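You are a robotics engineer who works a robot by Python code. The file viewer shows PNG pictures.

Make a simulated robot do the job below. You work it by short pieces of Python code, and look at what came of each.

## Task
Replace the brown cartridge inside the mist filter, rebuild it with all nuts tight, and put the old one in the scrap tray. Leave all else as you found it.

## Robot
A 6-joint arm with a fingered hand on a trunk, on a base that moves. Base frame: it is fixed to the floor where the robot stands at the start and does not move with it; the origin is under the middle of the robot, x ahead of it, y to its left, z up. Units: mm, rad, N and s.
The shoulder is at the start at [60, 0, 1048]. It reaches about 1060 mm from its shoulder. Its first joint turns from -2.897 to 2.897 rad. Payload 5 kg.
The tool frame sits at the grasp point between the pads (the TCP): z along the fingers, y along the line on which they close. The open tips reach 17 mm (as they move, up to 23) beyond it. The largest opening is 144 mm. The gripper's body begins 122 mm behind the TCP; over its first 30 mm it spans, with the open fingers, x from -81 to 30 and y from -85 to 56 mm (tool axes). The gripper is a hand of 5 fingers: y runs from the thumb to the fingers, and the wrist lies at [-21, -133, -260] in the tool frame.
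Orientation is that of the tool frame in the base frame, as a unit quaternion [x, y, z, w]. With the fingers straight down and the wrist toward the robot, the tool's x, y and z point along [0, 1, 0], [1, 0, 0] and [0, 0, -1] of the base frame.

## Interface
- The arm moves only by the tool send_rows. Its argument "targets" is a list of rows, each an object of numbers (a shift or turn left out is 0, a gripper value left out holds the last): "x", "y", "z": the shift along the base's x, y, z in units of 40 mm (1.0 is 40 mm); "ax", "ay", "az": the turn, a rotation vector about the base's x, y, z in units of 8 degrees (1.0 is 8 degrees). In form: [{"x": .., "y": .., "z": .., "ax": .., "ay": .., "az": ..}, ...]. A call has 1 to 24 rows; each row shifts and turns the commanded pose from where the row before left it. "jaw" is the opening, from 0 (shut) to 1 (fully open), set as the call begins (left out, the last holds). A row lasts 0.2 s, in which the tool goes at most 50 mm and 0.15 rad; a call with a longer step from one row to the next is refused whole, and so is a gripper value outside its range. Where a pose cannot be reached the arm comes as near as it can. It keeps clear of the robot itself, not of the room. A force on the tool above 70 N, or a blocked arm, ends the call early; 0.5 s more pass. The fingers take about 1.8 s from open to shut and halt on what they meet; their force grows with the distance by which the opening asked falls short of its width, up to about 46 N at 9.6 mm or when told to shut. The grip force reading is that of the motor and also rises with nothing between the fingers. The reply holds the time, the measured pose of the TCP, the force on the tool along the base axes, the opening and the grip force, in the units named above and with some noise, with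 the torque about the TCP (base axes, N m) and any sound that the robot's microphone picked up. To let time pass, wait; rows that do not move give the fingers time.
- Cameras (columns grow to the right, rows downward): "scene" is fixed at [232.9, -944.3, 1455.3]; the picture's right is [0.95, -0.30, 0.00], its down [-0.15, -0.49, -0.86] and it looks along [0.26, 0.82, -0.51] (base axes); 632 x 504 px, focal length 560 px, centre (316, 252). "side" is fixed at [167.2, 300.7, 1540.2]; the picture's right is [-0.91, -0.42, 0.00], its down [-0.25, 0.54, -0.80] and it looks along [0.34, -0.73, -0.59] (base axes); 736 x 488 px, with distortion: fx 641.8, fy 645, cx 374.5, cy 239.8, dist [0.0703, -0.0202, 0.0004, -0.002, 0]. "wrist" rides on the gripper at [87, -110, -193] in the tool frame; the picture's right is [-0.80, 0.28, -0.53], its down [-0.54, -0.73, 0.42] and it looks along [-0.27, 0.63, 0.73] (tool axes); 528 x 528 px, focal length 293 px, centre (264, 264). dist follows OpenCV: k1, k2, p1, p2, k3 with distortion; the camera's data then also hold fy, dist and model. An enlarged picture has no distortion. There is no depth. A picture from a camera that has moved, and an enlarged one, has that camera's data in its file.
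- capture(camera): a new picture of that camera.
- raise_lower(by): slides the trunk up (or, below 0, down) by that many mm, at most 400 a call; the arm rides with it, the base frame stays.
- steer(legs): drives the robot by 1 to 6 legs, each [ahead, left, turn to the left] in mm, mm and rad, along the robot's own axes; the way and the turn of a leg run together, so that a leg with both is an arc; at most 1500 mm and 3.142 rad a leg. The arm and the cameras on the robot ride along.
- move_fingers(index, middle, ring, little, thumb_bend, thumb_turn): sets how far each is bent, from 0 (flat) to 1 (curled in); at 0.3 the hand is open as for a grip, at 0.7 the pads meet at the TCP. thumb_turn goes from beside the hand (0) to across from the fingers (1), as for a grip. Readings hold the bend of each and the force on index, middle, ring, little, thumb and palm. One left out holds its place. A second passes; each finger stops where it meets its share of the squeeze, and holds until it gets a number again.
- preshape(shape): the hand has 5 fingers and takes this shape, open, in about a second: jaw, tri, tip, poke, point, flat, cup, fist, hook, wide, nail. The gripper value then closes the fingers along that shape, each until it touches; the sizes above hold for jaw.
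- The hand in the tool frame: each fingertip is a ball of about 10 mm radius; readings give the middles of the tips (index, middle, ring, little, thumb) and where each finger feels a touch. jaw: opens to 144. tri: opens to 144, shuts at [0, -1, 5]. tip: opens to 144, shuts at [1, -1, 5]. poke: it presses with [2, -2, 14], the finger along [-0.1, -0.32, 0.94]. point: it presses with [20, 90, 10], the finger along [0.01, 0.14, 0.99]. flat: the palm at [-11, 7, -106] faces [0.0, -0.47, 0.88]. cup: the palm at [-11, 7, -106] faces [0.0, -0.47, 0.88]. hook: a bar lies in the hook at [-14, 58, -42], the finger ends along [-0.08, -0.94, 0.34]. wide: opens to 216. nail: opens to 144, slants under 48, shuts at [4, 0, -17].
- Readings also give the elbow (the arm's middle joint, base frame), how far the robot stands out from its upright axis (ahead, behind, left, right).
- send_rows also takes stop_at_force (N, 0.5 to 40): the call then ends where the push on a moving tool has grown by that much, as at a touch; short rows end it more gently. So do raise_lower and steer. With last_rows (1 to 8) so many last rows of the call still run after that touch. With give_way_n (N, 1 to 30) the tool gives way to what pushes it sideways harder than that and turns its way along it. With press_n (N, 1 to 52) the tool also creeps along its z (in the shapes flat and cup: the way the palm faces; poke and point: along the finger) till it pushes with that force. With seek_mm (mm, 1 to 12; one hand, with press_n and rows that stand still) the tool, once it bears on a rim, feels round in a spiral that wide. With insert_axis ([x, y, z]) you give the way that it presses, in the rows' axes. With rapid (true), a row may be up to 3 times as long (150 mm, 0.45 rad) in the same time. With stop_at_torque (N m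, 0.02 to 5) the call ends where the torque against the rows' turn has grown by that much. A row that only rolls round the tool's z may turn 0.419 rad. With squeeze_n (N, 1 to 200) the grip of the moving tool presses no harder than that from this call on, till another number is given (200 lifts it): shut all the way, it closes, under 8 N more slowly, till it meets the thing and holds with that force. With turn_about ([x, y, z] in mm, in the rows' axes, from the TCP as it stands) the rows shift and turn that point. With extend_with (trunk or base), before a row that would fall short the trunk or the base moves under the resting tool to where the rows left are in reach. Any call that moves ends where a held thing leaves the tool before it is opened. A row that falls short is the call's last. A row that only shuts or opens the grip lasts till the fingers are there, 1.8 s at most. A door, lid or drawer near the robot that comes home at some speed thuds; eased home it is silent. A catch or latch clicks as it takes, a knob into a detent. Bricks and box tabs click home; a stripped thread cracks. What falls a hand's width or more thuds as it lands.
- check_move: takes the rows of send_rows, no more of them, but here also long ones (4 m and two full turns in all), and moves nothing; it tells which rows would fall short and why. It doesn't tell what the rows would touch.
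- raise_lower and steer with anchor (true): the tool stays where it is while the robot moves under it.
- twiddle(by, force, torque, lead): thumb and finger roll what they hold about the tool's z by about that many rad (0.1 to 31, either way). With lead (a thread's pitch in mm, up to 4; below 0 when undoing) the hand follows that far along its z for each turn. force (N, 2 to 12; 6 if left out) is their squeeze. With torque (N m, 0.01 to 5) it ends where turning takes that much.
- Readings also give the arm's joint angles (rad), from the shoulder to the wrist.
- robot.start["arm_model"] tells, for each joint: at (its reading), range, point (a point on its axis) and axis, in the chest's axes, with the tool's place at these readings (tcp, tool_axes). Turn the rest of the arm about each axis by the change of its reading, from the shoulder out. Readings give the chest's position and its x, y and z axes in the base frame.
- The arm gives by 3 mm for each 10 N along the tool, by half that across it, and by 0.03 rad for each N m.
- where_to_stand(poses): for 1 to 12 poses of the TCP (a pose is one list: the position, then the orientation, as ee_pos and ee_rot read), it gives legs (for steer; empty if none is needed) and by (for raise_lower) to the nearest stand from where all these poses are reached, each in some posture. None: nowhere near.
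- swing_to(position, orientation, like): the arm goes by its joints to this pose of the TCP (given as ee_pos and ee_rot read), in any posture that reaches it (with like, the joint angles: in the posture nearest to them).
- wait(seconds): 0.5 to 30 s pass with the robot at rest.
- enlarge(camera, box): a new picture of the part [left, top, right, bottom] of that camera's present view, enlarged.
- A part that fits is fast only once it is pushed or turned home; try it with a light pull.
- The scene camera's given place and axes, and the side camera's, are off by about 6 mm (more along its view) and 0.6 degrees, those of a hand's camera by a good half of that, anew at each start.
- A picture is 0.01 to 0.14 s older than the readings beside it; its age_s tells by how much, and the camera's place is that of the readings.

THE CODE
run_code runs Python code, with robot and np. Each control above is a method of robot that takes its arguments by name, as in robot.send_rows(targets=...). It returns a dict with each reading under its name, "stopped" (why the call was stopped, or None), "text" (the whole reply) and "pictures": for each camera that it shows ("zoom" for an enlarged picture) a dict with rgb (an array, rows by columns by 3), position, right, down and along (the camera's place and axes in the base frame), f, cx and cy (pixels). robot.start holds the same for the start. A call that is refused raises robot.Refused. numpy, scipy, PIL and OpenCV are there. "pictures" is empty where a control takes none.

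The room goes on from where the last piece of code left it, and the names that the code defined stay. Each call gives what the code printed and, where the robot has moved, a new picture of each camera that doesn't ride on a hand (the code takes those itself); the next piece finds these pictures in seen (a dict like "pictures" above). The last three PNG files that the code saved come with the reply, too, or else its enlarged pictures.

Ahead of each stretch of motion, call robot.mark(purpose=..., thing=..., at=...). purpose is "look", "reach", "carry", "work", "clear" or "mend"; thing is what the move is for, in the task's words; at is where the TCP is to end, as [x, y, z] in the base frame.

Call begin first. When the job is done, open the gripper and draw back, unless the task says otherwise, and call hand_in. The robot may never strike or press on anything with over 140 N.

Request:
begin()

```text
The code runs in /workdir/runs/start0.
clock: 0.0
ee_pos: [120.6, -336.5, 1098.6]
ee_rot: [0.707, 0.707, 0.0, 0.0]
wrist_force: [0.2, -0.2, 0.2]
torque: [-0.01, 0.01, -0.04]
width: 143.6
finger_force: 0.0
shape: jaw
bend: [0.3, 0.3, 0.3, 0.3, 0.3, 0.97]
finger forces: [0.1, 0.0, 0.1, 0.1, 0.1, 0.0]
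fingertips: [[9.5, 81.1, 5.1], [-15.7, 82.4, 6.3], [-39.0, 83.0, 0.2], [-61.4, 79.9, -26.1], [-0.6, -82.9, 2.8]]
joint angles: [1.772, -0.237, 0.0, 2.007, 0.042, 1.855, -2.438]
elbow: [69.3, 42.4, 1400.7]
trunk travel left (down, up): [-457.0, 133.0]
robot x, y, heading: [0.0, 1.3, 0.001]
stands out: [319.0, 319.0, 319.0, 425.0]
chest position: [-1.5, 0.0, 1047.1]
chest axes: [[1.0, 0.0, 0.0004], [0.0, 1.0, 0.0003], [-0.0004, -0.0003, 1.0]]
at 0 s; pictures: scene, side
```

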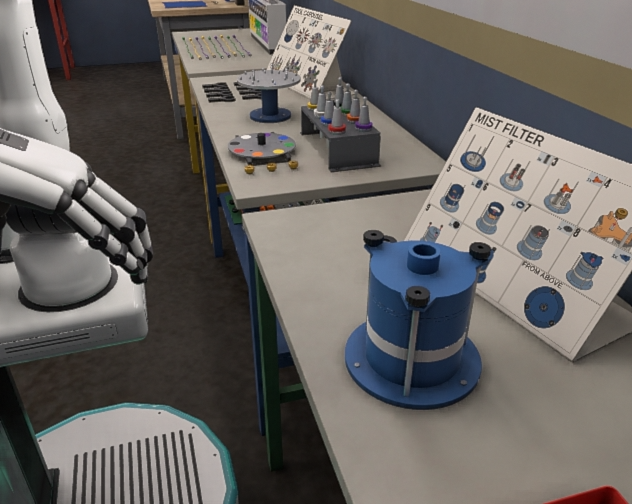

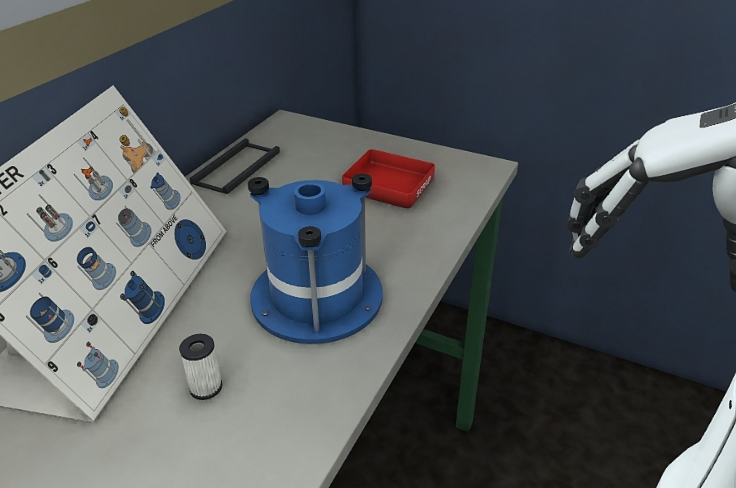

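```python
from PIL import Image
import json
print({k:(v if k!='pictures' else None) for k,v in robot.start.items() if k!='text'})
def save(p,name):
    Image.fromarray(p['rgb'].astype(np.uint8)).save(name)
r=robot.enlarge(camera='scene',box=[400,100,632,365]); z1=r['pictures']['zoom']; print(z1['rgb'].shape, {k:v for k,v in z1.items() if k!='rgb'}); save(z1,'a.png')
r=robot.enlarge(camera='side',box=[0,80,240,430]); z2=r['pictures']['zoom']; save(z2,'b.png')
r=robot.capture(camera='wrist'); save(r['pictures']['wrist'],'c.png')
```

```text
{'stopped': None, 'clock': 0.0, 'ee_pos': [120.6, -336.5, 1098.6], 'ee_rot': [0.707, 0.707, 0.0, 0.0], 'wrist_force': [0.2, -0.2, 0.2], 'torque': [-0.01, 0.01, -0.04], 'width': 143.6, 'finger_force': 0.0, 'shape': 'jaw', 'bend': [0.3, 0.3, 0.3, 0.3, 0.3, 0.97], 'finger forces': [0.1, 0.0, 0.1, 0.1, 0.1, 0.0], 'fingertips': [[9.5, 81.1, 5.1], [-15.7, 82.4, 6.3], [-39.0, 83.0, 0.2], [-61.4, 79.9, -26.1], [-0.6, -82.9, 2.8]], 'joint angles': [1.772, -0.237, 0.0, 2.007, 0.042, 1.855, -2.438], 'elbow': [69.3, 42.4, 1400.7], 'trunk travel left (down, up)': [-457.0, 133.0], 'robot x, y, heading': [0.0, 1.3, 0.001], 'stands out': [319.0, 319.0, 319.0, 425.0], 'chest position': [-1.5, 0.0, 1047.1], 'chest axes': [[1.0, 0.0, 0.0004], [0.0, 1.0, 0.0003], [-0.0004, -0.0003, 1.0]], 'pictures': None, 'arm_model': {'at': [1.77116, -0.23789, 0.0, 2.00643, 0.04259, 1.85598, -2.43753], 'range': [[-2.86234, 2.86234], [-1.46608, 2.05949], [0.0, 0.0], [0.03491, 2.56563], [-2.86234, 2.86234], [-2.86234, 2.86234], [-3.00197, 3.00197]], 'point': [[60.4, 0.3, -171.4], [60.4, 0.3, 0.2], [65.4, 24.9, 103.3], [69.6, 44.9, 353.2], [42.4, -88.8, 365.8], [-12.0, -356.9, 311.1], [30.1, -356.9, 255.2]], 'axis': [[-0.0004, -0.0003, -1.0], [0.98, -0.199, -0.0003], [0.0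, 0.0, 0.0], [0.98, -0.199, -0.0003], [-0.1952, -0.961, -0.196], [0.7488, -0.6599, -0.0622], [0.6016, -0.0001, -0.7988]], 'slides': [False, False, False, False, False, False, False], 'tcp': [121.2, -335.7, 50.9], 'tool_axes': [[-0.0002, 1.0, -0.0003], [1.0, 0.0002, -0.0003], [-0.0003, -0.0003, -1.0]]}}
(504, 632, 3) {'position': array([ 232.9, -944.3, 1455.3]), 'right': array([ 0.9536, -0.301 ,  0.    ]), 'down': array([-0.1538, -0.4872, -0.8597]), 'along': array([ 0.2587,  0.8198, -0.5109]), 'f': 1064.7, 'cx': 31.0, 'cy': 289.1, 'age_s': 0.08}
at 0 s; pictures: a.png, b.png, c.png
```

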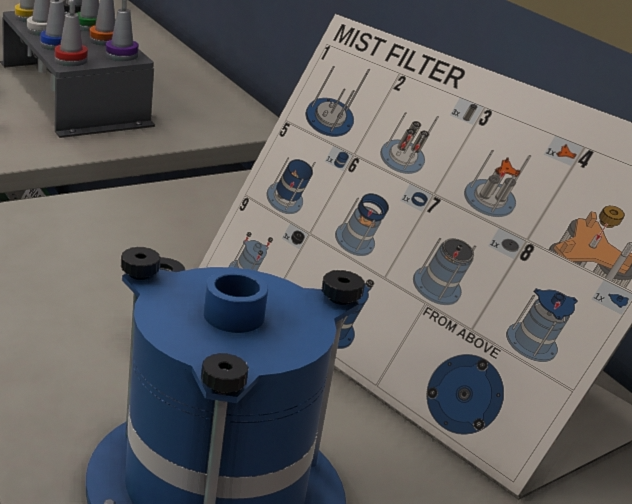

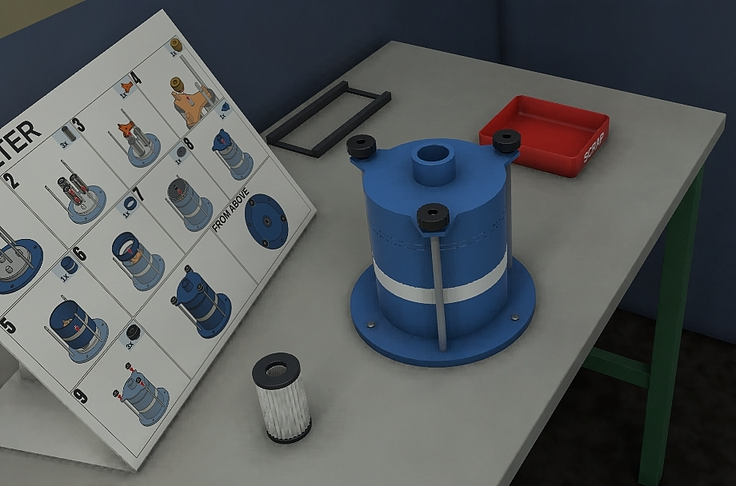

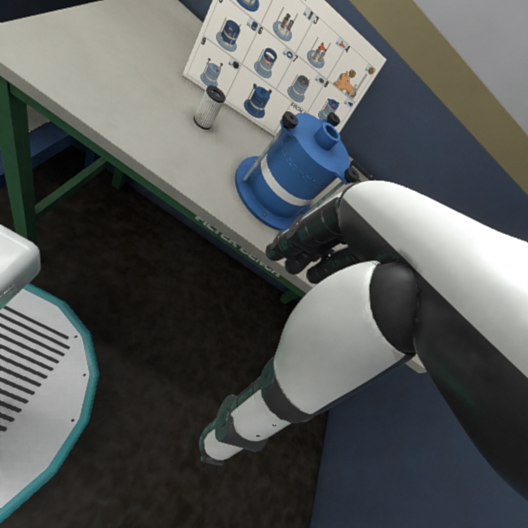

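```python
def zoom(cam,box,name=None):
    r=robot.enlarge(camera=cam,box=box); z=r['pictures']['zoom']
    if name: save(z,name)
    return z
zoom('scene',[450,120,550,200],'a.png')
zoom('scene',[532,150,632,250],'b.png')
zoom('scene',[420,175,520,255],'c.png')
```

```text
at 0 s; pictures: a.png, b.png, c.png
```

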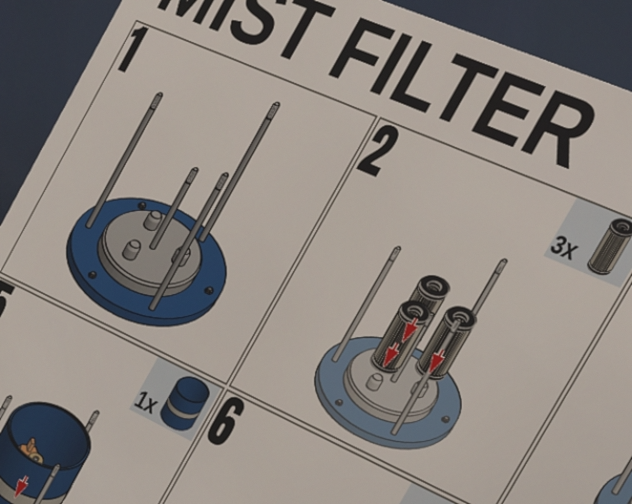

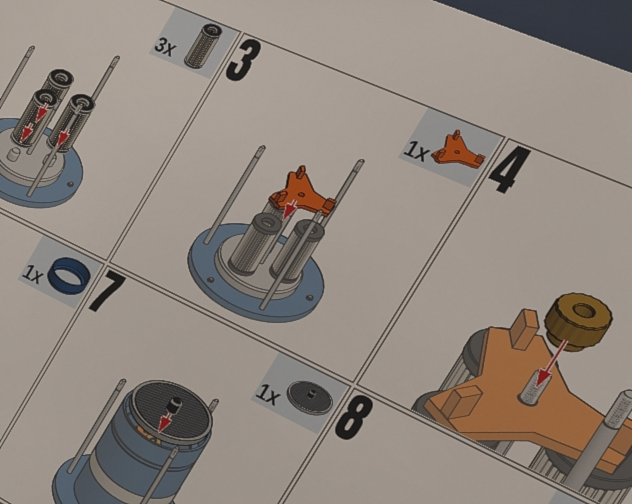

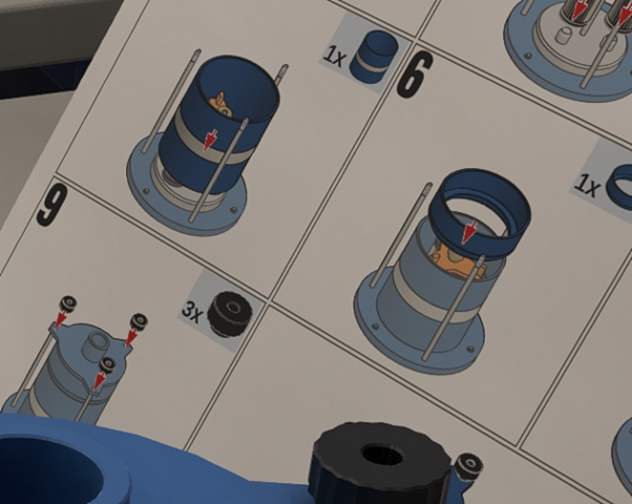

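```python
zoom('side',[60,100,190,210],'a.png')
zoom('side',[0,160,130,260],'b.png')
zoom('side',[70,170,210,290],'c.png')
```

```text
at 0 s; pictures: a.png, b.png, c.png
```

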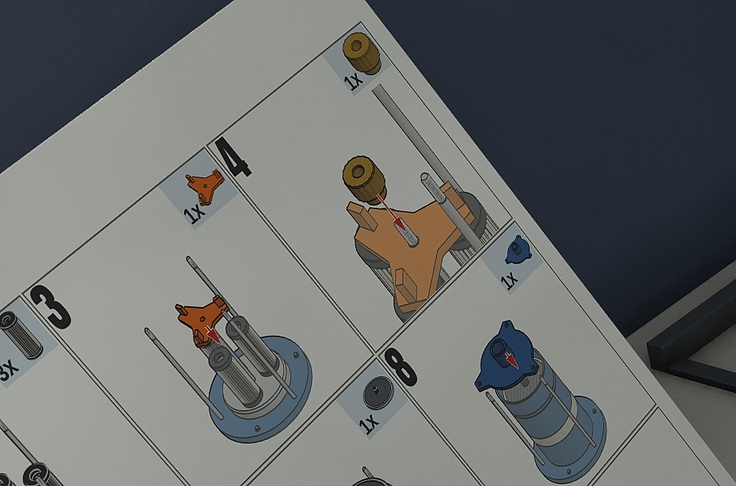

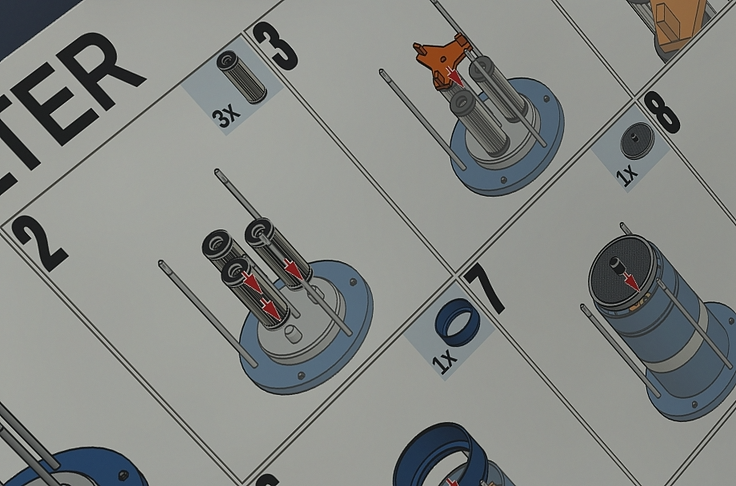

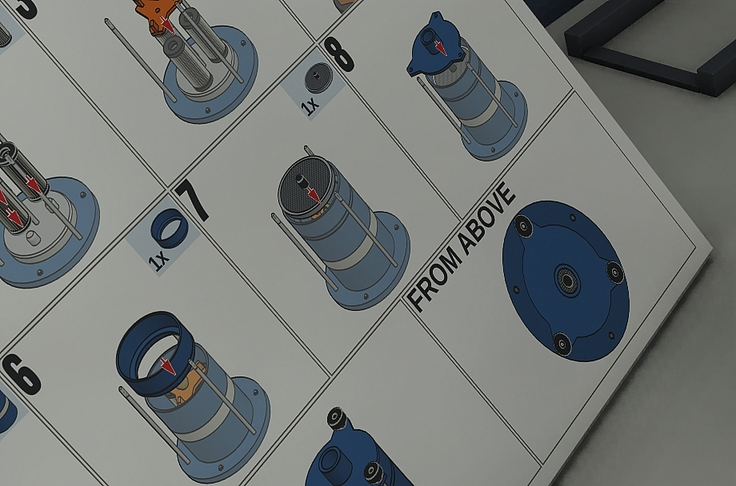

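```python
zs=zoom('scene',[345,215,505,345],'a.png')
zd=zoom('side',[235,165,395,270],'b.png')
zd2=zoom('side',[230,240,400,355],'c.png')
for z in (zs,zd,zd2): print({k:v for k,v in z.items() if k!='rgb'})
print({k:v for k,v in robot.start['pictures']['side'].items() if k!='rgb'})
```

```text
{'position': array([ 232.9, -944.3, 1455.3]), 'right': array([ 0.9536, -0.301 ,  0.    ]), 'down': array([-0.1538, -0.4872, -0.8597]), 'along': array([ 0.2587,  0.8198, -0.5109]), 'f': 2170.3, 'cx': -106.6, 'cy': 143.4, 'age_s': 0.08}
{'position': array([ 167.2,  300.7, 1540.2]), 'right': array([-0.9059, -0.4234,  0.    ]), 'down': array([-0.2515,  0.538 , -0.8046]), 'along': array([ 0.3407, -0.7289, -0.5938]), 'f': 2964.6, 'cx': 641.3, 'cy': 345.5, 'age_s': 0.072}
{'position': array([ 167.2,  300.7, 1540.2]), 'right': array([-0.9059, -0.4234,  0.    ]), 'down': array([-0.2515,  0.538 , -0.8046]), 'along': array([ 0.3407, -0.7289, -0.5938]), 'f': 2733.9, 'cx': 619.9, 'cy': -0.8, 'age_s': 0.072}
{'position': array([ 167.2,  300.7, 1540.2]), 'right': array([-0.9059, -0.4234,  0.    ]), 'down': array([-0.2515,  0.538 , -0.8046]), 'along': array([ 0.3407, -0.7289, -0.5938]), 'f': 641.8, 'cx': 374.5, 'cy': 239.8, 'fy': 645.0, 'dist': array([ 0.0703, -0.0202,  0.0004, -0.002 ,  0.    ]), 'model': 'radial', 'age_s': 0.072}
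at 0 s; pictures: a.png, b.png, c.png
```

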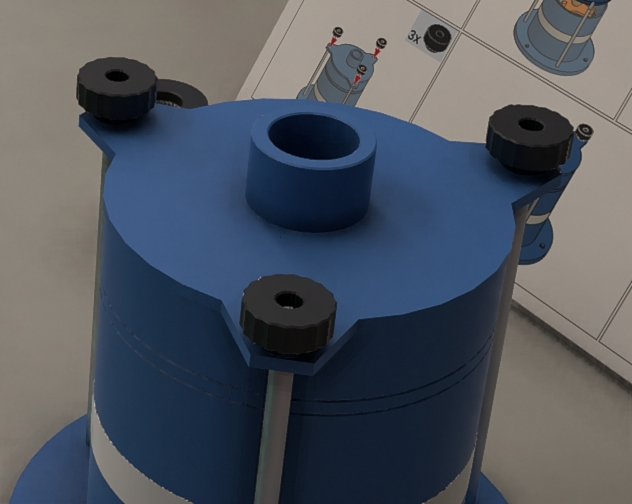

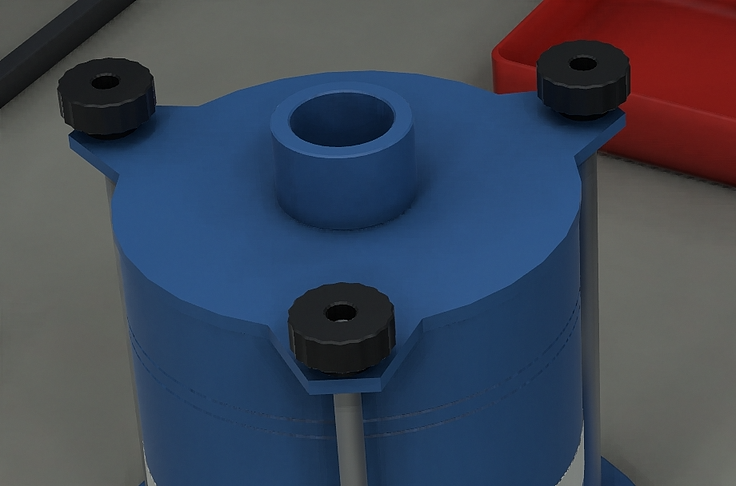

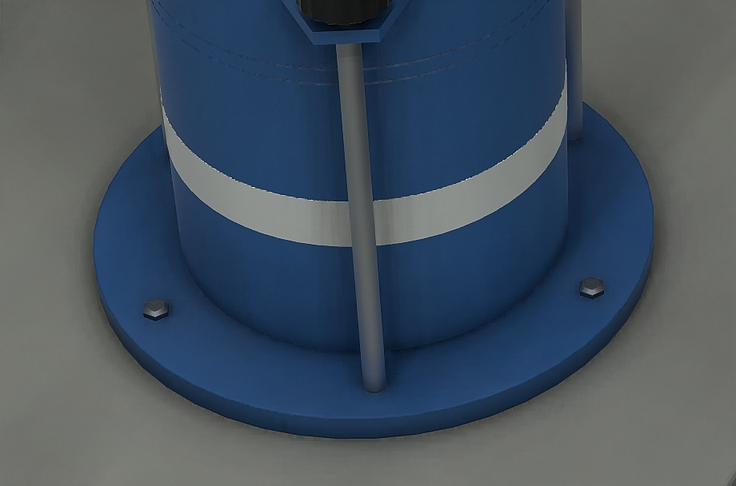

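```python
import cv2
from scipy.spatial.transform import Rotation as Rot
np.set_printoptions(precision=2,suppress=True,linewidth=150)
def ray(c,u,v):
    if 'dist' in c and c.get('dist') is not None:
        K=np.array([[c['f'],0,c['cx']],[0,c['fy'],c['cy']],[0,0,1.]])
        x,y=cv2.undistortPoints(np.array([[[u,v]]],float),K,np.array(c['dist'],float))[0,0]
    else:
        x=(u-c['cx'])/c['f']; y=(v-c['cy'])/c['f']
    d=np.array(c['along'])+x*np.array(c['right'])+y*np.array(c['down'])
    return np.array(c['position'],float), d/np.linalg.norm(d)
def tri(*obs):
    A=np.zeros((3,3));b=np.zeros(3);rs=[]
    for c,u,v in obs:
        o,d=ray(c,u,v);M=np.eye(3)-np.outer(d,d);A+=M;b+=M@o;rs.append((o,M))
    p=np.linalg.solve(A,b)
    return p,[float(np.linalg.norm(M@(p-o))) for o,M in rs]
def onz(c,u,v,z):
    o,d=ray(c,u,v); return o+d*(z-o[2])/d[2]
def proj(c,p):
    q=np.array(p,float)-c['position']; x=q@c['right']/(q@c['along']); y=q@c['down']/(q@c['along'])
    if 'dist' in c:
        k1,k2,p1,p2,k3=c['dist']; r2=x*x+y*y; s=1+k1*r2+k2*r2*r2
        x,y=x*s+2*p1*x*y+p2*(r2+2*x*x), y*s+p1*(r2+2*y*y)+2*p2*x*y
        return np.array([c['cx']+c['f']*x,c['cy']+c['fy']*y])
    return np.array([c['cx']+c['f']*x,c['cy']+c['f']*y])
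P={}
for n,a,b in [('A',(117,75),(341,312)),('B',(531,124),(105,81)),('C',(289,299),(583,63)),('noz',(313,135),(342,118))]:
    p,e=tri((zs,*a),(zd,*b)); P[n]=p; print(n,p,e)
print(np.linalg.norm(P['A']-P['B']),np.linalg.norm(P['C']-P['B']),np.linalg.norm(P['A']-P['C']),(P['A']+P['B']+P['C'])/3)
zs2=zoom('scene',[335,300,495,420],'a.png')
zd3=zoom('side',[150,320,260,410],'b.png')
zd4=zoom('side',[170,100,450,230],'c.png')
```

```text
A [ 531.85 -277.1  1052.97] [1.5353904669158256, 1.535390466915855]
B [ 663.12 -356.47 1051.81] [2.0073603228037786, 2.0073603228039354]
C [ 529.59 -429.6  1051.26] [0.6107243816309414, 0.6107243816311091]
noz [ 574.72 -354.23 1062.11] [1.4074540405193028, 1.4074540405193545]
153.40111567075903 152.24851123822108 152.5280065797414 [ 574.85 -354.39 1052.02]
at 0 s; pictures: a.png, b.png, c.png
```

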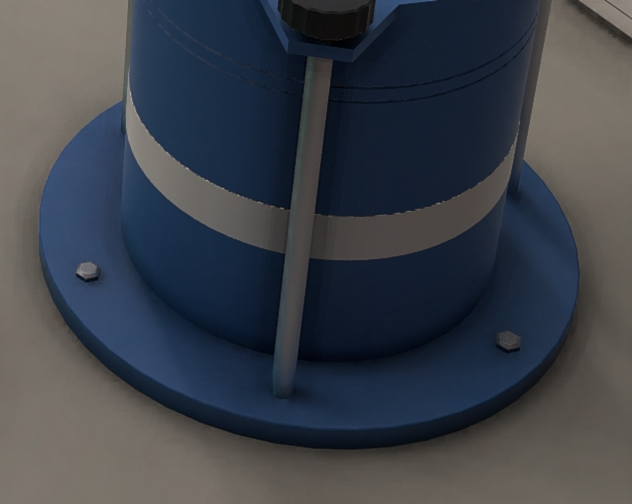

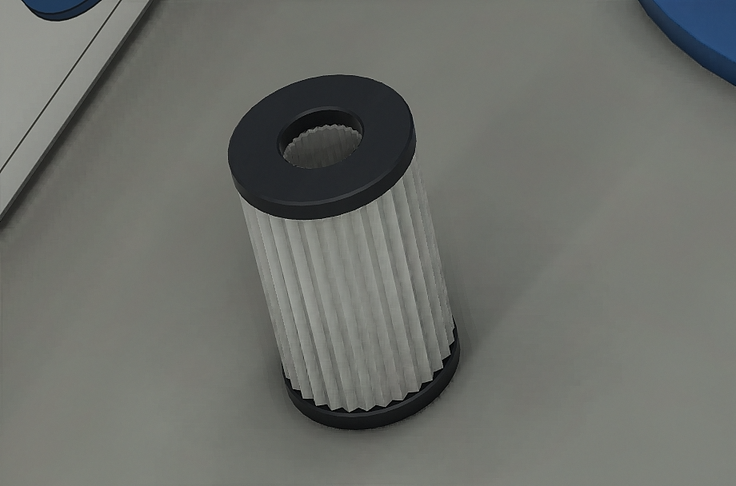

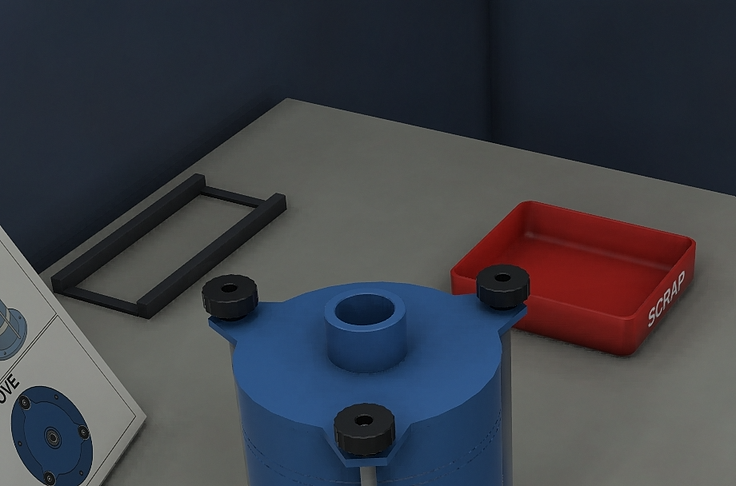

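```python
print('bolt',tri((zs2,88,269),(zd2,592,285)))
S0=robot.start['pictures']['scene']; D0=robot.start['pictures']['side']
def hfor(c,u,v,xy):
    o,d=ray(c,u,v); t=((np.array(xy)-o[:2])@d[:2])/(d[:2]@d[:2]); p=o+t*d; return p
print('rod C base',hfor(zs2,284,392,P['C'][:2]))
print('rod A base',hfor(zd2,373,386,P['A'][:2]))
ctr=np.array([574.8,-354.3])
for zt in (860,865,870):
    print(zt,'base edge near scene',onz(zs2,335,448,zt),np.linalg.norm(onz(zs2,335,448,zt)[:2]-ctr),'side',np.linalg.norm(onz(zd2,355,438,zt)[:2]-ctr))
for n,c,pts in [('sceneL',zs2,[(40,225),(579,270)]),('side',zd2,[(94,250),(654,215)])]:
    for u,v in pts:
        p=hfor(c,u,v,ctr); print(n,p,np.linalg.norm(p[:2]-ctr))
# cartridge top
print('cart',tri((zs,168,103),(zd3,321,137)))
```

```text
bolt (array([ 484.3 , -352.87,  877.52]), [0.6504269768499733, 0.65042697684996])
rod C base [ 530.62 -430.2   873.48]
rod A base [ 531.24 -277.49  874.43]
860 base edge near scene [ 543.02 -448.75  860.  ] 99.65208590077351 side 98.633795847176
865 base edge near scene [ 540.42 -452.91  865.  ] 104.433864223121 side 103.54611989939555
870 base edge near scene [ 537.81 -457.07  870.  ] 109.22702443680346 side 108.46196584705211
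sceneL [ 478.78 -316.68  871.35] 103.12223014327193
sceneL [ 655.73 -419.51  888.25] 103.9371865422434
side [ 653.   -289.99  880.86] 101.24415841091346
side [ 479.42 -396.98  877.22] 104.4951691064393
cart (array([ 622.48, -132.54,  945.18]), [3.480310216040824, 3.480310216041026])
at 0 s; pictures: none, as the robot has not moved
```

```python
ZT=864.5
print('table corners', onz(D0,280,110,ZT), onz(D0,517,162,ZT), onz(D0,330,487,ZT), onz(S0,243,214,ZT), onz(S0,349,503,ZT), onz(S0,432,190,ZT))
print('board', onz(D0,94,420,ZT), onz(D0,226,232,ZT), onz(S0,573,359,ZT), onz(D0,0,405,ZT))
print('board top',tri((S0,476,107),(D0,0,0))[1])
for n,uv in [('r1',(52,291)),('r2',(148,318)),('r3',(287,208))]: print(n,onz(zd4,*uv,ZT))
for n,uv in [('r1t',(52,277)),('r2t',(148,305)),('r2b',(137,302)),('r3t',(286,196)),('r4t',(197,174))]: print(n,onz(zd4,*uv,ZT+12))
print('tray bottom',onz(zd4,628,356,ZT),onz(zd4,690,293,ZT))
for h in (30,35,40): print('tray top',h,[onz(zd4,*uv,ZT+h) for uv in [(632,322),(696,240),(526,200),(450,270)]])
print('cart bottom', onz(zd3,372,375,ZT), onz(zd3,321,137,ZT+80), onz(zd3,228,155,ZT+80),onz(zd3,415,120,ZT+80))
def dia(c,u1,v1,u2,v2,z): return np.linalg.norm(onz(c,u1,v1,z)-onz(c,u2,v2,z))
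print('nut dia',dia(zd,288,316,395,316,1052),'hole',dia(zd,325,312,357,312,1052),'noz',dia(zd,271,121,414,118,1062),dia(zd,290,119,395,118,1062))
print('lid dia',dia(zd,111,200,582,195,1034))
print('nut A profile', [hfor(zd,343,v,P['A'][:2]+15*np.array([-0.55,0.83])) for v in (347,372)])
print('ear', [hfor(zd,343,v,P['A'][:2]+14*np.array([-0.5,0.866])) for v in (379,393)])
c0=ctr+75*np.array([-0.53,0.85])
print('lines',[hfor(zd2,370,v,c0)[2] for v in (68,83,200,245,351)])
print('noz base',hfor(zd,345,229,ctr+22.5*np.array([-0.53,0.85])))
```

```text
table corners [ 985.22 -909.26  864.5 ] [ 398.8  -905.54  864.5 ] [398.14 -72.12 864.5 ] [421.92 220.38 864.5 ] [ 395.01 -559.64  864.5 ] [905.64 208.9  864.5 ]
board [714.76 -31.19 864.5 ] [ 806.1  -437.26  864.5 ] [ 816.59 -429.39  864.5 ] [841.05  -0.72 864.5 ]
board top [75.67818811557606, 75.6781881155766]
r1 [ 968.68 -544.92  864.5 ]
r2 [ 879.98 -544.13  864.5 ]
r3 [ 875.96 -732.1   864.5 ]
r1t [ 967.21 -546.26  876.5 ]
r2t [ 877.87 -543.92  876.5 ]
r2b [ 887.71 -543.94  876.5 ]
r3t [ 874.85 -730.75  876.5 ]
r4t [ 962.57 -732.13  876.5 ]
tray bottom [ 537.77 -647.91  864.5 ] [ 528.27 -747.56  864.5 ]
tray top 30 [array([ 535.4 , -647.06,  894.5 ]), array([ 535.6 , -775.05,  894.5 ]), array([ 680.03, -777.56,  894.5 ]), array([ 684.85, -656.19,  894.5 ])]
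tray top 35 [array([ 532.55, -639.72,  899.5 ]), array([ 532.75, -766.72,  899.5 ]), array([ 676.06, -769.21,  899.5 ]), array([ 680.84, -648.78,  899.5 ])]
tray top 40 [array([ 529.7 , -632.38,  904.5 ]), array([ 529.9 , -758.39,  904.5 ]), array([ 672.08, -760.86,  904.5 ]), array([ 676.83, -641.37,  904.5 ])]
cart bottom [ 617.06 -128.77  864.5 ] [ 618.63 -131.49  944.5 ] [ 634.67 -117.58  944.5 ] [ 601.98 -145.38  944.5 ]
nut dia 30.07834592651301 hole 9.012094656635929 noz 43.2137386421507 31.78239119298204
lid dia 145.0614898424746
nut A profile [array([ 523.16, -264.93, 1050.28]), array([ 523.59, -264.65, 1041.62])]
ear [array([ 524.22, -265.37, 1038.48]), array([ 524.47, -265.22, 1033.56])]
lines [np.float64(1002.3081526033474), np.float64(996.2251647058006), np.float64(947.0235143379784), np.float64(927.2307433849373), np.float64(878.5525782924112)]
noz base [ 563.35 -334.88 1035.33]
at 0 s; pictures: none, as the robot has not moved
```

```python
from scipy.optimize import least_squares
import time
AM=robot.start['arm_model']
q0=np.array(AM['at']); JP=np.array(AM['point']); JA=np.array(AM['axis']); RNG=np.array(AM['range'])
T0p=np.array(AM['tcp']); T0R=np.array(AM['tool_axes']).T
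CH=np.array(robot.start['chest position'])
def fk(q):
    R=np.eye(3); t=np.zeros(3); pts=[]
    for i in range(7):
        pts.append(R@JP[i]+t+CH)
        if i==2: continue
        Ri=Rot.from_rotvec(JA[i]/np.linalg.norm(JA[i])*(q[i]-q0[i])).as_matrix()
        t=R@(JP[i]-Ri@JP[i])+t; R=R@Ri
    return R@T0p+t+CH, R@T0R, pts
def Ryaw(deg):
    a=np.radians(deg); c,s=np.cos(a),np.sin(a)
    return np.array([[-s,c,0],[c,s,0],[0,0,-1.]]).T
def ik(p,R,qs):
    idx=[0,1,3,4,5,6]
    def f(x):
        q=np.zeros(7); q[idx]=x; pp,RR,_=fk(q)
        return np.r_[pp-p,200*Rot.from_matrix(RR@R.T).as_rotvec()]
    s=least_squares(f,np.array(qs)[idx]); q=np.zeros(7); q[idx]=s.x
    return q,np.linalg.norm(s.fun)
def track(wps,q=None):
    q=q0.copy() if q is None else q
    p,R,_=fk(q); y0=np.degrees(np.arctan2(R[1,1],R[0,1]))
    for (pp,yy) in wps:
        pp=np.array(pp,float)
        for s in np.linspace(0,1,9)[1:]:
            q,e=ik(p+(pp-p)*s,Ryaw(y0+(yy-y0)*s),q)
        p=pp;y0=yy
        print(pp,yy,q,'err %.1f'%e,'elbow',fk(q)[2][3].round(), 'LIM' if np.any((q<RNG[:,0]-1e-6)|(q>RNG[:,1]+1e-6)) else '')
track([((530,-430,1100),-31),((530,-430,1050),-31),((532,-277,1050),29),((663,-356,1050),-60),((663,-356,1050),-90),((575,-354,1180),0),((575,-354,1180),-60),((575,-354,1180),60),((575,-354,980),60),((575,-354,980),0),((575,-354,980),-60),((600,-700,940),-50),((570,-680,940),-50),((680,-550,890),-40),((500,-550,890),-40),((450,-200,875),0),((619,-131,935),0),((500,0,900),0),((500,0,900),60),((500,120,900),0)])
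```

```text
[ 530. -430. 1100.] -31 [ 0.83  0.18  0.    1.55 -0.    0.93 -0.65] err 0.0 elbow [ 128.  -75. 1388.] 
[ 530. -430. 1050.] -31 [ 0.83  0.2   0.    1.65  0.07  0.8  -0.66] err 0.0 elbow [ 132.  -80. 1386.] 
[ 532. -277. 1050.] 29 [ 0.78  0.2   0.    1.65  0.28  1.39 -1.91] err 0.0 elbow [ 137.  -76. 1386.] 
[ 663. -356. 1050.] -60 [ 0.45  0.38  0.    1.41 -0.73  0.99  0.55] err 0.0 elbow [ 210.  -73. 1361.] 
[ 663. -356. 1050.] -90 [ 0.37  0.53  0.    1.19 -1.06  1.46  0.94] err 0.0 elbow [ 257.  -76. 1333.] 
[ 575. -354. 1180.] 0 [ 0.78  0.26  0.    1.26  0.08  1.39 -1.26] err 0.0 elbow [ 151.  -90. 1379.] 
[ 575. -354. 1180.] -60 [ 0.53  0.14  0.    1.41 -0.69  1.23  0.28] err 0.0 elbow [ 136.  -44. 1392.] 
[ 575. -354. 1180.] 60 [ 0.8   0.93  0.    0.2  -0.57  2.86 -2.8 ] err 5.9 elbow [ 272. -220. 1229.] 
[ 575. -354.  980.] 60 [ 0.8   0.71  0.    1.07  0.01  1.9  -2.53] err 0.0 elbow [ 241. -187. 1289.] 
[ 575. -354.  980.] 0 [ 0.78  0.31  0.    1.68  0.42  0.9  -1.4 ] err 0.0 elbow [ 163. -102. 1372.] 
[ 575. -354.  980.] -60 [ 0.52  0.21  0.    1.81 -0.73  0.71  0.71] err 0.0 elbow [ 156.  -56. 1385.] 
[ 600. -700.  940.] -50 [ 0.95  1.26  0.    0.2  -0.28  1.21 -0.42] err 0.2 elbow [ 262. -283. 1118.] 
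[ 570. -680.  940.] -50 [ 0.97  1.57  0.   -0.38 -0.4   1.56 -0.55] err 0.0 elbow [ 260. -291. 1010.] LIM
[ 680. -550.  890.] -40 [ 0.76  1.76  0.   -0.61 -0.44  1.62 -0.54] err 0.0 elbow [ 306. -235.  944.] LIM
[ 500. -550.  890.] -40 [ 0.98  2.04  0.   -1.19 -0.52  2.04 -0.89] err 0.0 elbow [ 225. -246.  851.] LIM
[ 450. -200.  875.] 0 [ 0.72  2.47  0.   -2.01 -1.09  3.14 -1.91] err 3.9 elbow [ 202. -124.  746.] LIM
[ 619. -131.  935.] 0 [ 0.34  2.14  0.   -1.6  -1.85  3.68 -2.26] err 0.0 elbow [319. -93. 823.] LIM
[500.   0. 900.] 0 [ 0.08  2.45  0.   -2.1  -1.51  3.14 -1.6 ] err 12.0 elbow [253. -14. 749.] LIM
[500.   0. 900.] 60 [ 0.37  2.4   0.   -1.85 -0.66  3.14 -2.27] err 36.0 elbow [254. -75. 759.] LIM
[500. 120. 900.] 0 [-0.31  2.43  0.   -2.05 -1.79  3.14 -1.44] err 9.5 elbow [251.  63. 754.] LIM
at 0 s; pictures: none, as the robot has not moved
```

```python
def ik(p,R,qs):
    idx=[0,1,3,4,5,6]
    lo=RNG[idx,0].copy(); hi=RNG[idx,1].copy(); lo[2]=0.25
    def f(x):
        q=np.zeros(7); q[idx]=x; pp,RR,_=fk(q)
        return np.r_[pp-p,200*Rot.from_matrix(RR@R.T).as_rotvec()]
    s=least_squares(f,np.clip(np.array(qs)[idx],lo+1e-4,hi-1e-4),bounds=(lo,hi)); q=np.zeros(7); q[idx]=s.x
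    return q,np.linalg.norm(s.fun)
track([((530,-430,1100),-31),((570,-680,940),-50),((680,-550,890),-40),((500,-550,890),-40),((450,-450,875),-31),((450,-250,875),0),((450,-250,875),29),((450,-250,875),-60),((619,-131,935),0),((619,-131,935),-30),((500,0,900),0),((500,0,900),30),((500,0,900),-30),((500,0,900),-60),((500,120,900),0),((500,120,900),-30),((650,120,900),0),((480,-130,980),0),((480,-130,1180),0)])
```

```text
[ 530. -430. 1100.] -31 [ 0.83  0.18  0.    1.55 -0.    0.93 -0.65] err 0.0 elbow [ 128.  -75. 1388.] 
[ 570. -680.  940.] -50 [ 0.97  0.94  0.    0.79 -0.16  0.9  -0.37] err 0.0 elbow [ 234. -253. 1226.] 
[ 680. -550.  890.] -40 [ 0.76  0.87  0.    1.02 -0.11  0.7  -0.29] err 0.0 elbow [ 274. -204. 1244.] 
[ 500. -550.  890.] -40 [ 0.98  0.53  0.    1.6   0.29  0.49 -0.73] err 0.0 elbow [ 178. -175. 1334.] 
[ 450. -450.  875.] -31 [ 0.98  0.31  0.    1.98  0.69  0.43 -1.23] err 0.0 elbow [ 139. -119. 1373.] 
[ 450. -250.  875.] 0 [ 0.81  0.05  0.    2.31  0.86  0.62 -1.81] err 0.0 elbow [  99.  -41. 1399.] 
[ 450. -250.  875.] 29 [ 0.86  0.21  0.    2.11  0.59  1.04 -2.24] err 0.0 elbow [ 131.  -84. 1385.] 
[ 450. -250.  875.] -60 [ 0.44 -0.04  0.    2.41 -1.16  0.47  1.38] err 0.0 elbow [  82.  -10. 1402.] 
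[ 619. -131.  935.] 0 [ 0.34  0.15  0.    2.01  0.41  0.48 -0.89] err 0.0 elbow [ 145.  -30. 1391.] 
[ 619. -131.  935.] -30 [ 0.19  0.12  0.    2.05 -0.64  0.47  0.64] err 0.0 elbow [ 138.  -15. 1394.] 
[500.   0. 900.] 0 [ 0.07 -0.18  0.    2.47  0.15  0.24 -0.32] err 0.0 elbow [  34.    2. 1402.] 
[500.   0. 900.] 30 [ 0.25 -0.07  0.    2.37  0.77  0.64 -1.68] err 0.0 elbow [  72.   -3. 1403.] 
[500.   0. 900.] -30 [-0.15 -0.15  0.    2.45 -1.07  0.57  1.28] err 0.0 elbow [  45.   -2. 1403.] 
[500.   0. 900.] -60 [-0.29 -0.01  0.    2.3  -1.13  1.03  1.63] err 0.0 elbow [  94.   11. 1401.] 
[500. 120. 900.] 0 [-0.31 -0.14  0.    2.43 -0.78  0.33  0.85] err 0.0 elbow [  50.   -3. 1403.] 
[500. 120. 900.] -30 [-0.49 -0.04  0.    2.34 -1.13  0.81  1.49] err 0.0 elbow [  80.   11. 1402.] 
[650. 120. 900.] 0 [-0.21  0.24  0.    2.   -0.53  0.35  0.51] err 0.0 elbow [ 177.   26. 1382.] 
[ 480. -130.  980.] 0 [ 0.49 -0.27  0.    2.33  0.39  0.65 -1.05] err 0.0 elbow [  10.   26. 1399.] 
[ 480. -130. 1180.] 0 [ 0.49 -0.35  0.    1.9   0.    1.21 -0.91] err 0.0 elbow [ -15.   40. 1393.]
at 0 s; pictures: none, as the robot has not moved
```

```python
class St: pass
st=St(); st.r=robot.start; st.p=np.array(robot.start['ee_pos'],float); st.R=Ryaw(0); st.log=[]
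def meas(r=None):
    r=r or st.r
    return np.array(r['ee_pos'],float), Rot.from_quat(r['ee_rot']).as_matrix()
def yawof(R): return np.degrees(np.arctan2(R[1,1],R[0,1]))
def tips(r=None):
    r=r or st.r; p,R=meas(r); return np.array(r['fingertips'])@R.T+p
def rep(r=None,full=False):
    r=r or st.r; p,R=meas(r)
    print('t=%.1f'%r['clock'],'pos',p,'cmd',st.p,'yaw %.1f'%yawof(R),'tilt',np.degrees(R[:2,2]).round(2),'F',r['wrist_force'],'T',r['torque'],'w',r['width'],'ff',r['finger forces'],'STOP:' if r['stopped'] else '',r['stopped'] or '')
    if full: print(r['text'])
def rows_from(poses):
    rows=[];p=st.p.copy();R=st.R.copy()
    for pp,RR in poses:
        d=(pp-p)/40; a=Rot.from_matrix(RR@R.T).as_rotvec()/np.radians(8)
        rows.append(dict(x=float(d[0]),y=float(d[1]),z=float(d[2]),ax=float(a[0]),ay=float(a[1]),az=float(a[2]))); p=pp;R=RR
    return rows
def plan(wps,v=44,acc=16,blend=25,w=0.135,vend=None):
    # wps: list of (pos, yaw or R or None); rounded corners, eased ends
    Ps=[st.p.copy()];Rs=[st.R.copy()]
    for p,y in wps:
        Ps.append(np.array(p,float)); Rs.append(Rs[-1] if y is None else (Ryaw(y) if np.isscalar(y) else y))
    X=[np.r_[p,Rot.from_matrix(R@Rs[0].T).as_rotvec()*v/w] for p,R in zip(Ps,Rs)]
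    nr=lambda d: max(np.linalg.norm(d[:3]),np.linalg.norm(d[3:]))
    pts=[X[0]]
    for i in range(1,len(X)-1):
        a=X[i-1]-X[i];b=X[i+1]-X[i];la,lb=nr(a),nr(b)
        bl=blend[i-1] if not np.isscalar(blend) else blend
        r_=min(bl,la*(0.9 if i==1 else .5),lb*(0.9 if i==len(X)-2 else .5))
        A=X[i]+a/max(la,1e-9)*r_;B=X[i]+b/max(lb,1e-9)*r_
        for t in np.linspace(0,1,9): pts.append((1-t)**2*A+2*t*(1-t)*X[i]+t*t*B)
    pts.append(X[-1]);pts=np.array(pts)
    s=np.r_[0,np.cumsum([nr(d) for d in np.diff(pts,axis=0)])];L=s[-1]
    if L<1e-6: return [(Ps[-1],Rs[-1])]
    n=1
    while True:
        steps=np.array([min(v,acc*(k+0.75),acc*(n-k-0.25)) for k in range(n)])
        if steps.sum()>=L: break
        n+=1
    ss=np.cumsum(steps)*L/steps.sum()
    out=[]
    for t in ss:
        x=np.array([np.interp(t,s,pts[:,j]) for j in range(6)])
        out.append((x[:3],Rot.from_rotvec(x[3:]*w/v).as_matrix()@Rs[0]))
    return out
def send(poses,quiet=False,**kw):
    for i in range(0,len(poses),24):
        ch=poses[i:i+24]
        r=robot.send_rows(targets=rows_from(ch),**kw); st.r=r; st.log.append(r['text'])
        if r['stopped']:
            st.p,_=meas(r); st.R=ch[-1][1] if np.linalg.norm(Rot.from_matrix(_@ch[-1][1].T).as_rotvec())<0.02 else _
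            break
        st.p,st.R=ch[-1][0].copy(),ch[-1][1].copy()
    if not quiet: rep()
    return r
def go(wps,v=44,acc=16,blend=25,quiet=False,**kw):
    return send(plan(wps,v=v,acc=acc,blend=blend),quiet=quiet,**kw)
def hold(n=1,quiet=False,**kw):
    return send([(st.p.copy(),st.R.copy())]*n,quiet=quiet,**kw)
def cap(cam,name=None):
    r=robot.capture(camera=cam); p=r['pictures'][cam]
    if name: save(p,name)
    return p
def zat(cam,p,half,name=None,c=None):
    c=c or cap(cam); u,v=proj(c,p); H,W=c['rgb'].shape[:2]
    hw=half*W/H
    u=min(max(u,hw),W-hw); v=min(max(v,half),H-half)
    return zoom(cam,[int(round(u-hw)),int(round(v-half)),int(round(u+hw)),int(round(v+half))],name)
W0=cap('wrist')
WZ0=zoom('wrist',[250,95,370,215])
robot.mark(purpose='reach',thing='near right lid nut of the mist filter',at=[530,-430,1095])
st.r=robot.preshape(shape='tip'); rep(full=True)
go([((529.6,-429.6,1095),-31)],jaw=0.36); print(st.r['text'])
W1=cap('wrist','a.png')
```

```text
t=0.9 pos [ 120.5 -336.6 1098.9] cmd [ 120.6 -336.5 1098.6] yaw -0.2 tilt [0. 0.] F [-0.3, -0.5, 0.4] T [-0.03, 0.01, -0.02] w 140.2 ff [0.0, 0.0, 0.1, 0.0, 0.0, 0.0]  
clock: 0.9
ee_pos: [120.5, -336.6, 1098.9]
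ee_rot: [0.708, 0.706, 0.0, 0.0]
wrist_force: [-0.3, -0.5, 0.4]
torque: [-0.03, 0.01, -0.02]
width: 140.2
finger_force: 0.0
shape: tip
bend: [0.32, 0.9, 0.94, 0.92, 0.31, 0.97]
finger forces: [0.0, 0.0, 0.1, 0.0, 0.0, 0.0]
fingertips: [[0.9, 76.3, 6.4], [-13.2, -5.1, -59.0], [-35.7, -10.5, -75.1], [-52.1, -12.4, -79.5], [-0.6, -82.9, 2.8]]
joint angles: [1.772, -0.239, 0.0, 2.007, 0.044, 1.855, -2.436]
elbow: [69.4, 47.2, 1400.4]
trunk travel left (down, up): [-457.0, 133.0]
robot x, y, heading: [0.0, 1.3, 0.001]
stands out: [319.0, 319.0, 319.0, 425.0]
chest position: [-1.6, 0.0, 1047.1]
chest axes: [[1.0, 0.0, 0.0004], [0.0, 1.0, 0.0003], [-0.0004, -0.0003, 1.0]]
t=4.5 pos [ 530.9 -430.6 1096.3] cmd [ 529.6 -429.6 1095. ] yaw -31.0 tilt [ 0.06 -0.1 ] F [1.0, -0.1, 0.4] T [-0.01, -0.01, -0.03] w 50.5 ff [0.0, 0.1, 0.0, 0.0, 0.0, 0.0]  
clock: 4.5
ee_pos: [530.9, -430.6, 1096.3]
ee_rot: [0.87, 0.492, 0.0, 0.001]
wrist_force: [1.0, -0.1, 0.4]
torque: [-0.01, -0.01, -0.03]
width: 50.5
finger_force: 0.1
shape: tip
bend: [0.55, 0.93, 0.95, 0.96, 0.55, 1.0]
finger forces: [0.0, 0.1, 0.0, 0.0, 0.0, 0.0]
fingertips: [[0.0, 35.7, 5.5], [-12.9, -6.0, -67.1], [-35.6, -9.8, -77.9], [-51.1, -10.8, -88.4], [0.2, -37.8, 4.2]]
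joint angles: [0.833, 0.178, 0.0, 1.567, 0.007, 0.915, -0.653]
elbow: [127.2, -73.3, 1388.7]
joints allow a turn about the tool's z of: [2.094, -1.571]
trunk travel left (down, up): [-457.0, 133.0]
robot x, y, heading: [0.0, 1.3, 0.001]
stands out: [599.0, 319.0, 319.0, 523.0]
chest position: [1.4, -0.4, 1047.9]
chest axes: [[1.0, 0.0, -0.0006], [0.0, 1.0, 0.0007], [0.0006, -0.0007, 1.0]]
at 5 s; pictures: scene, side, a.png
```

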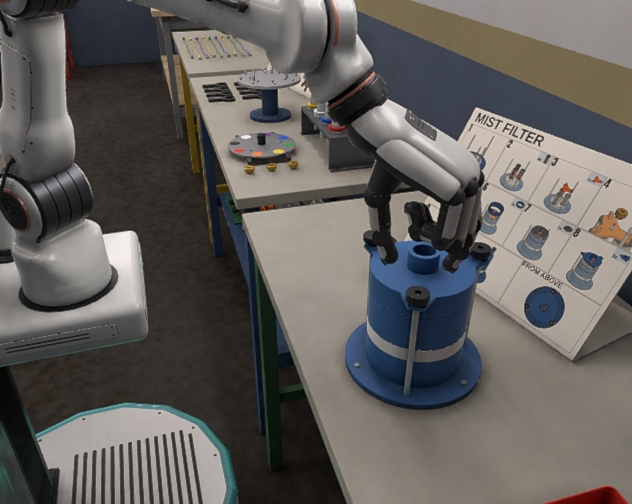

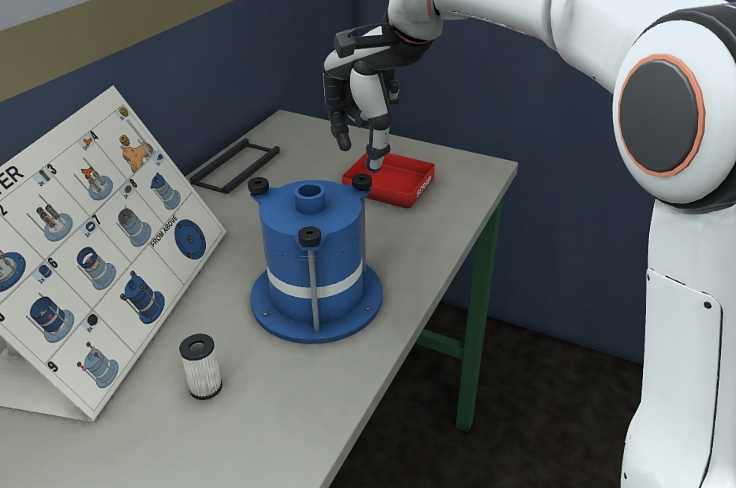

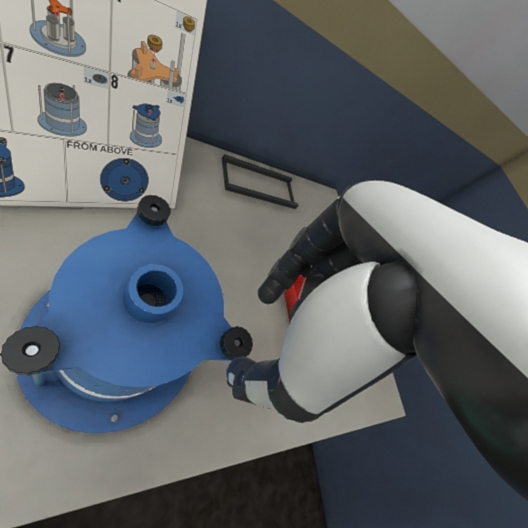

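```python
r=robot.capture(camera='wrist'); print([k for k in r.keys()])
print({k:v for k,v in W1.items() if k!='rgb'})
T=tips(); print(T)
w1a=zoom('wrist',[195,270,315,390],'a.png')
s1=zoom('scene',[365,220,485,316],'b.png')
d1=zoom('side',[290,115,420,205],'c.png')
for z in (w1a,s1,d1):
    print(proj(z,T[0]),proj(z,T[4]),proj(z,P['C']), z['f'])
```

```text
['stopped', 'text', 'taken', 'pictures']
{'position': array([ 481.4, -299.3, 1288.8]), 'right': array([-0.17, -0.83,  0.53]), 'down': array([-0.9 , -0.09, -0.43]), 'along': array([ 0.4 , -0.55, -0.73]), 'f': 293.1, 'cx': 264.0, 'cy': 264.0, 'age_s': 0.049}
[[ 561.5  -449.01 1090.86]
 [ 519.04 -438.45 1163.4 ]
 [ 504.08 -455.92 1174.22]
 [ 495.22 -468.67 1184.73]
 [ 498.61 -410.95 1092.03]]
[327.24 100.91] [209.39 449.02] [171.78 311.64] 1289.6
[456.65 261.14] [138.37 217.24] [277.28 380.39] 2938.9
[327.06 154.69] [477.93 263.39] [403.24 339.73] 3494.2
at 5 s; pictures: a.png, b.png, c.png
```

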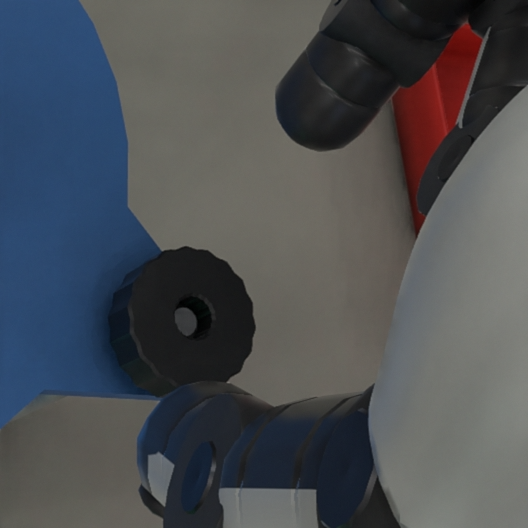

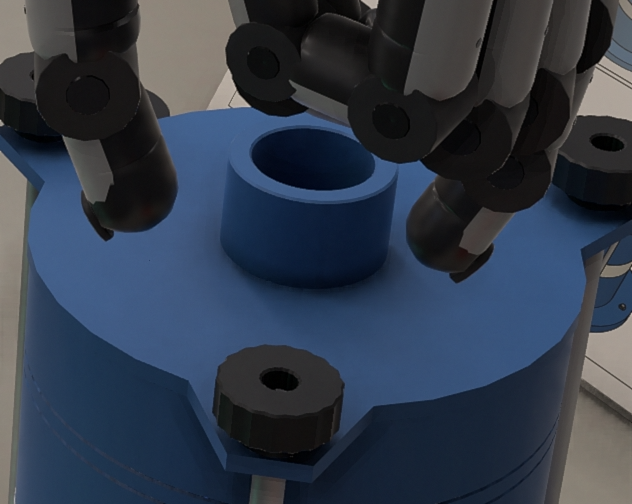

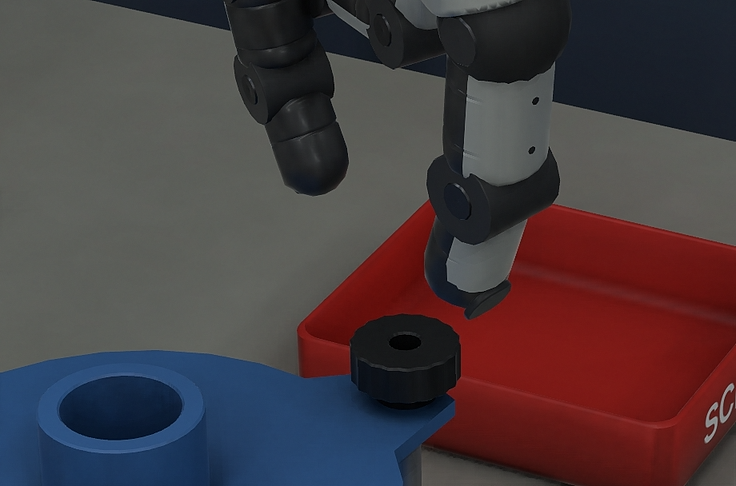

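```python
w1b=zoom('wrist',[0,290,150,440],'a.png')
w1c=zoom('wrist',[100,185,240,325],'b.png')
save(WZ0,'c.png')
```

```text
at 5 s; pictures: a.png, b.png, c.png
```

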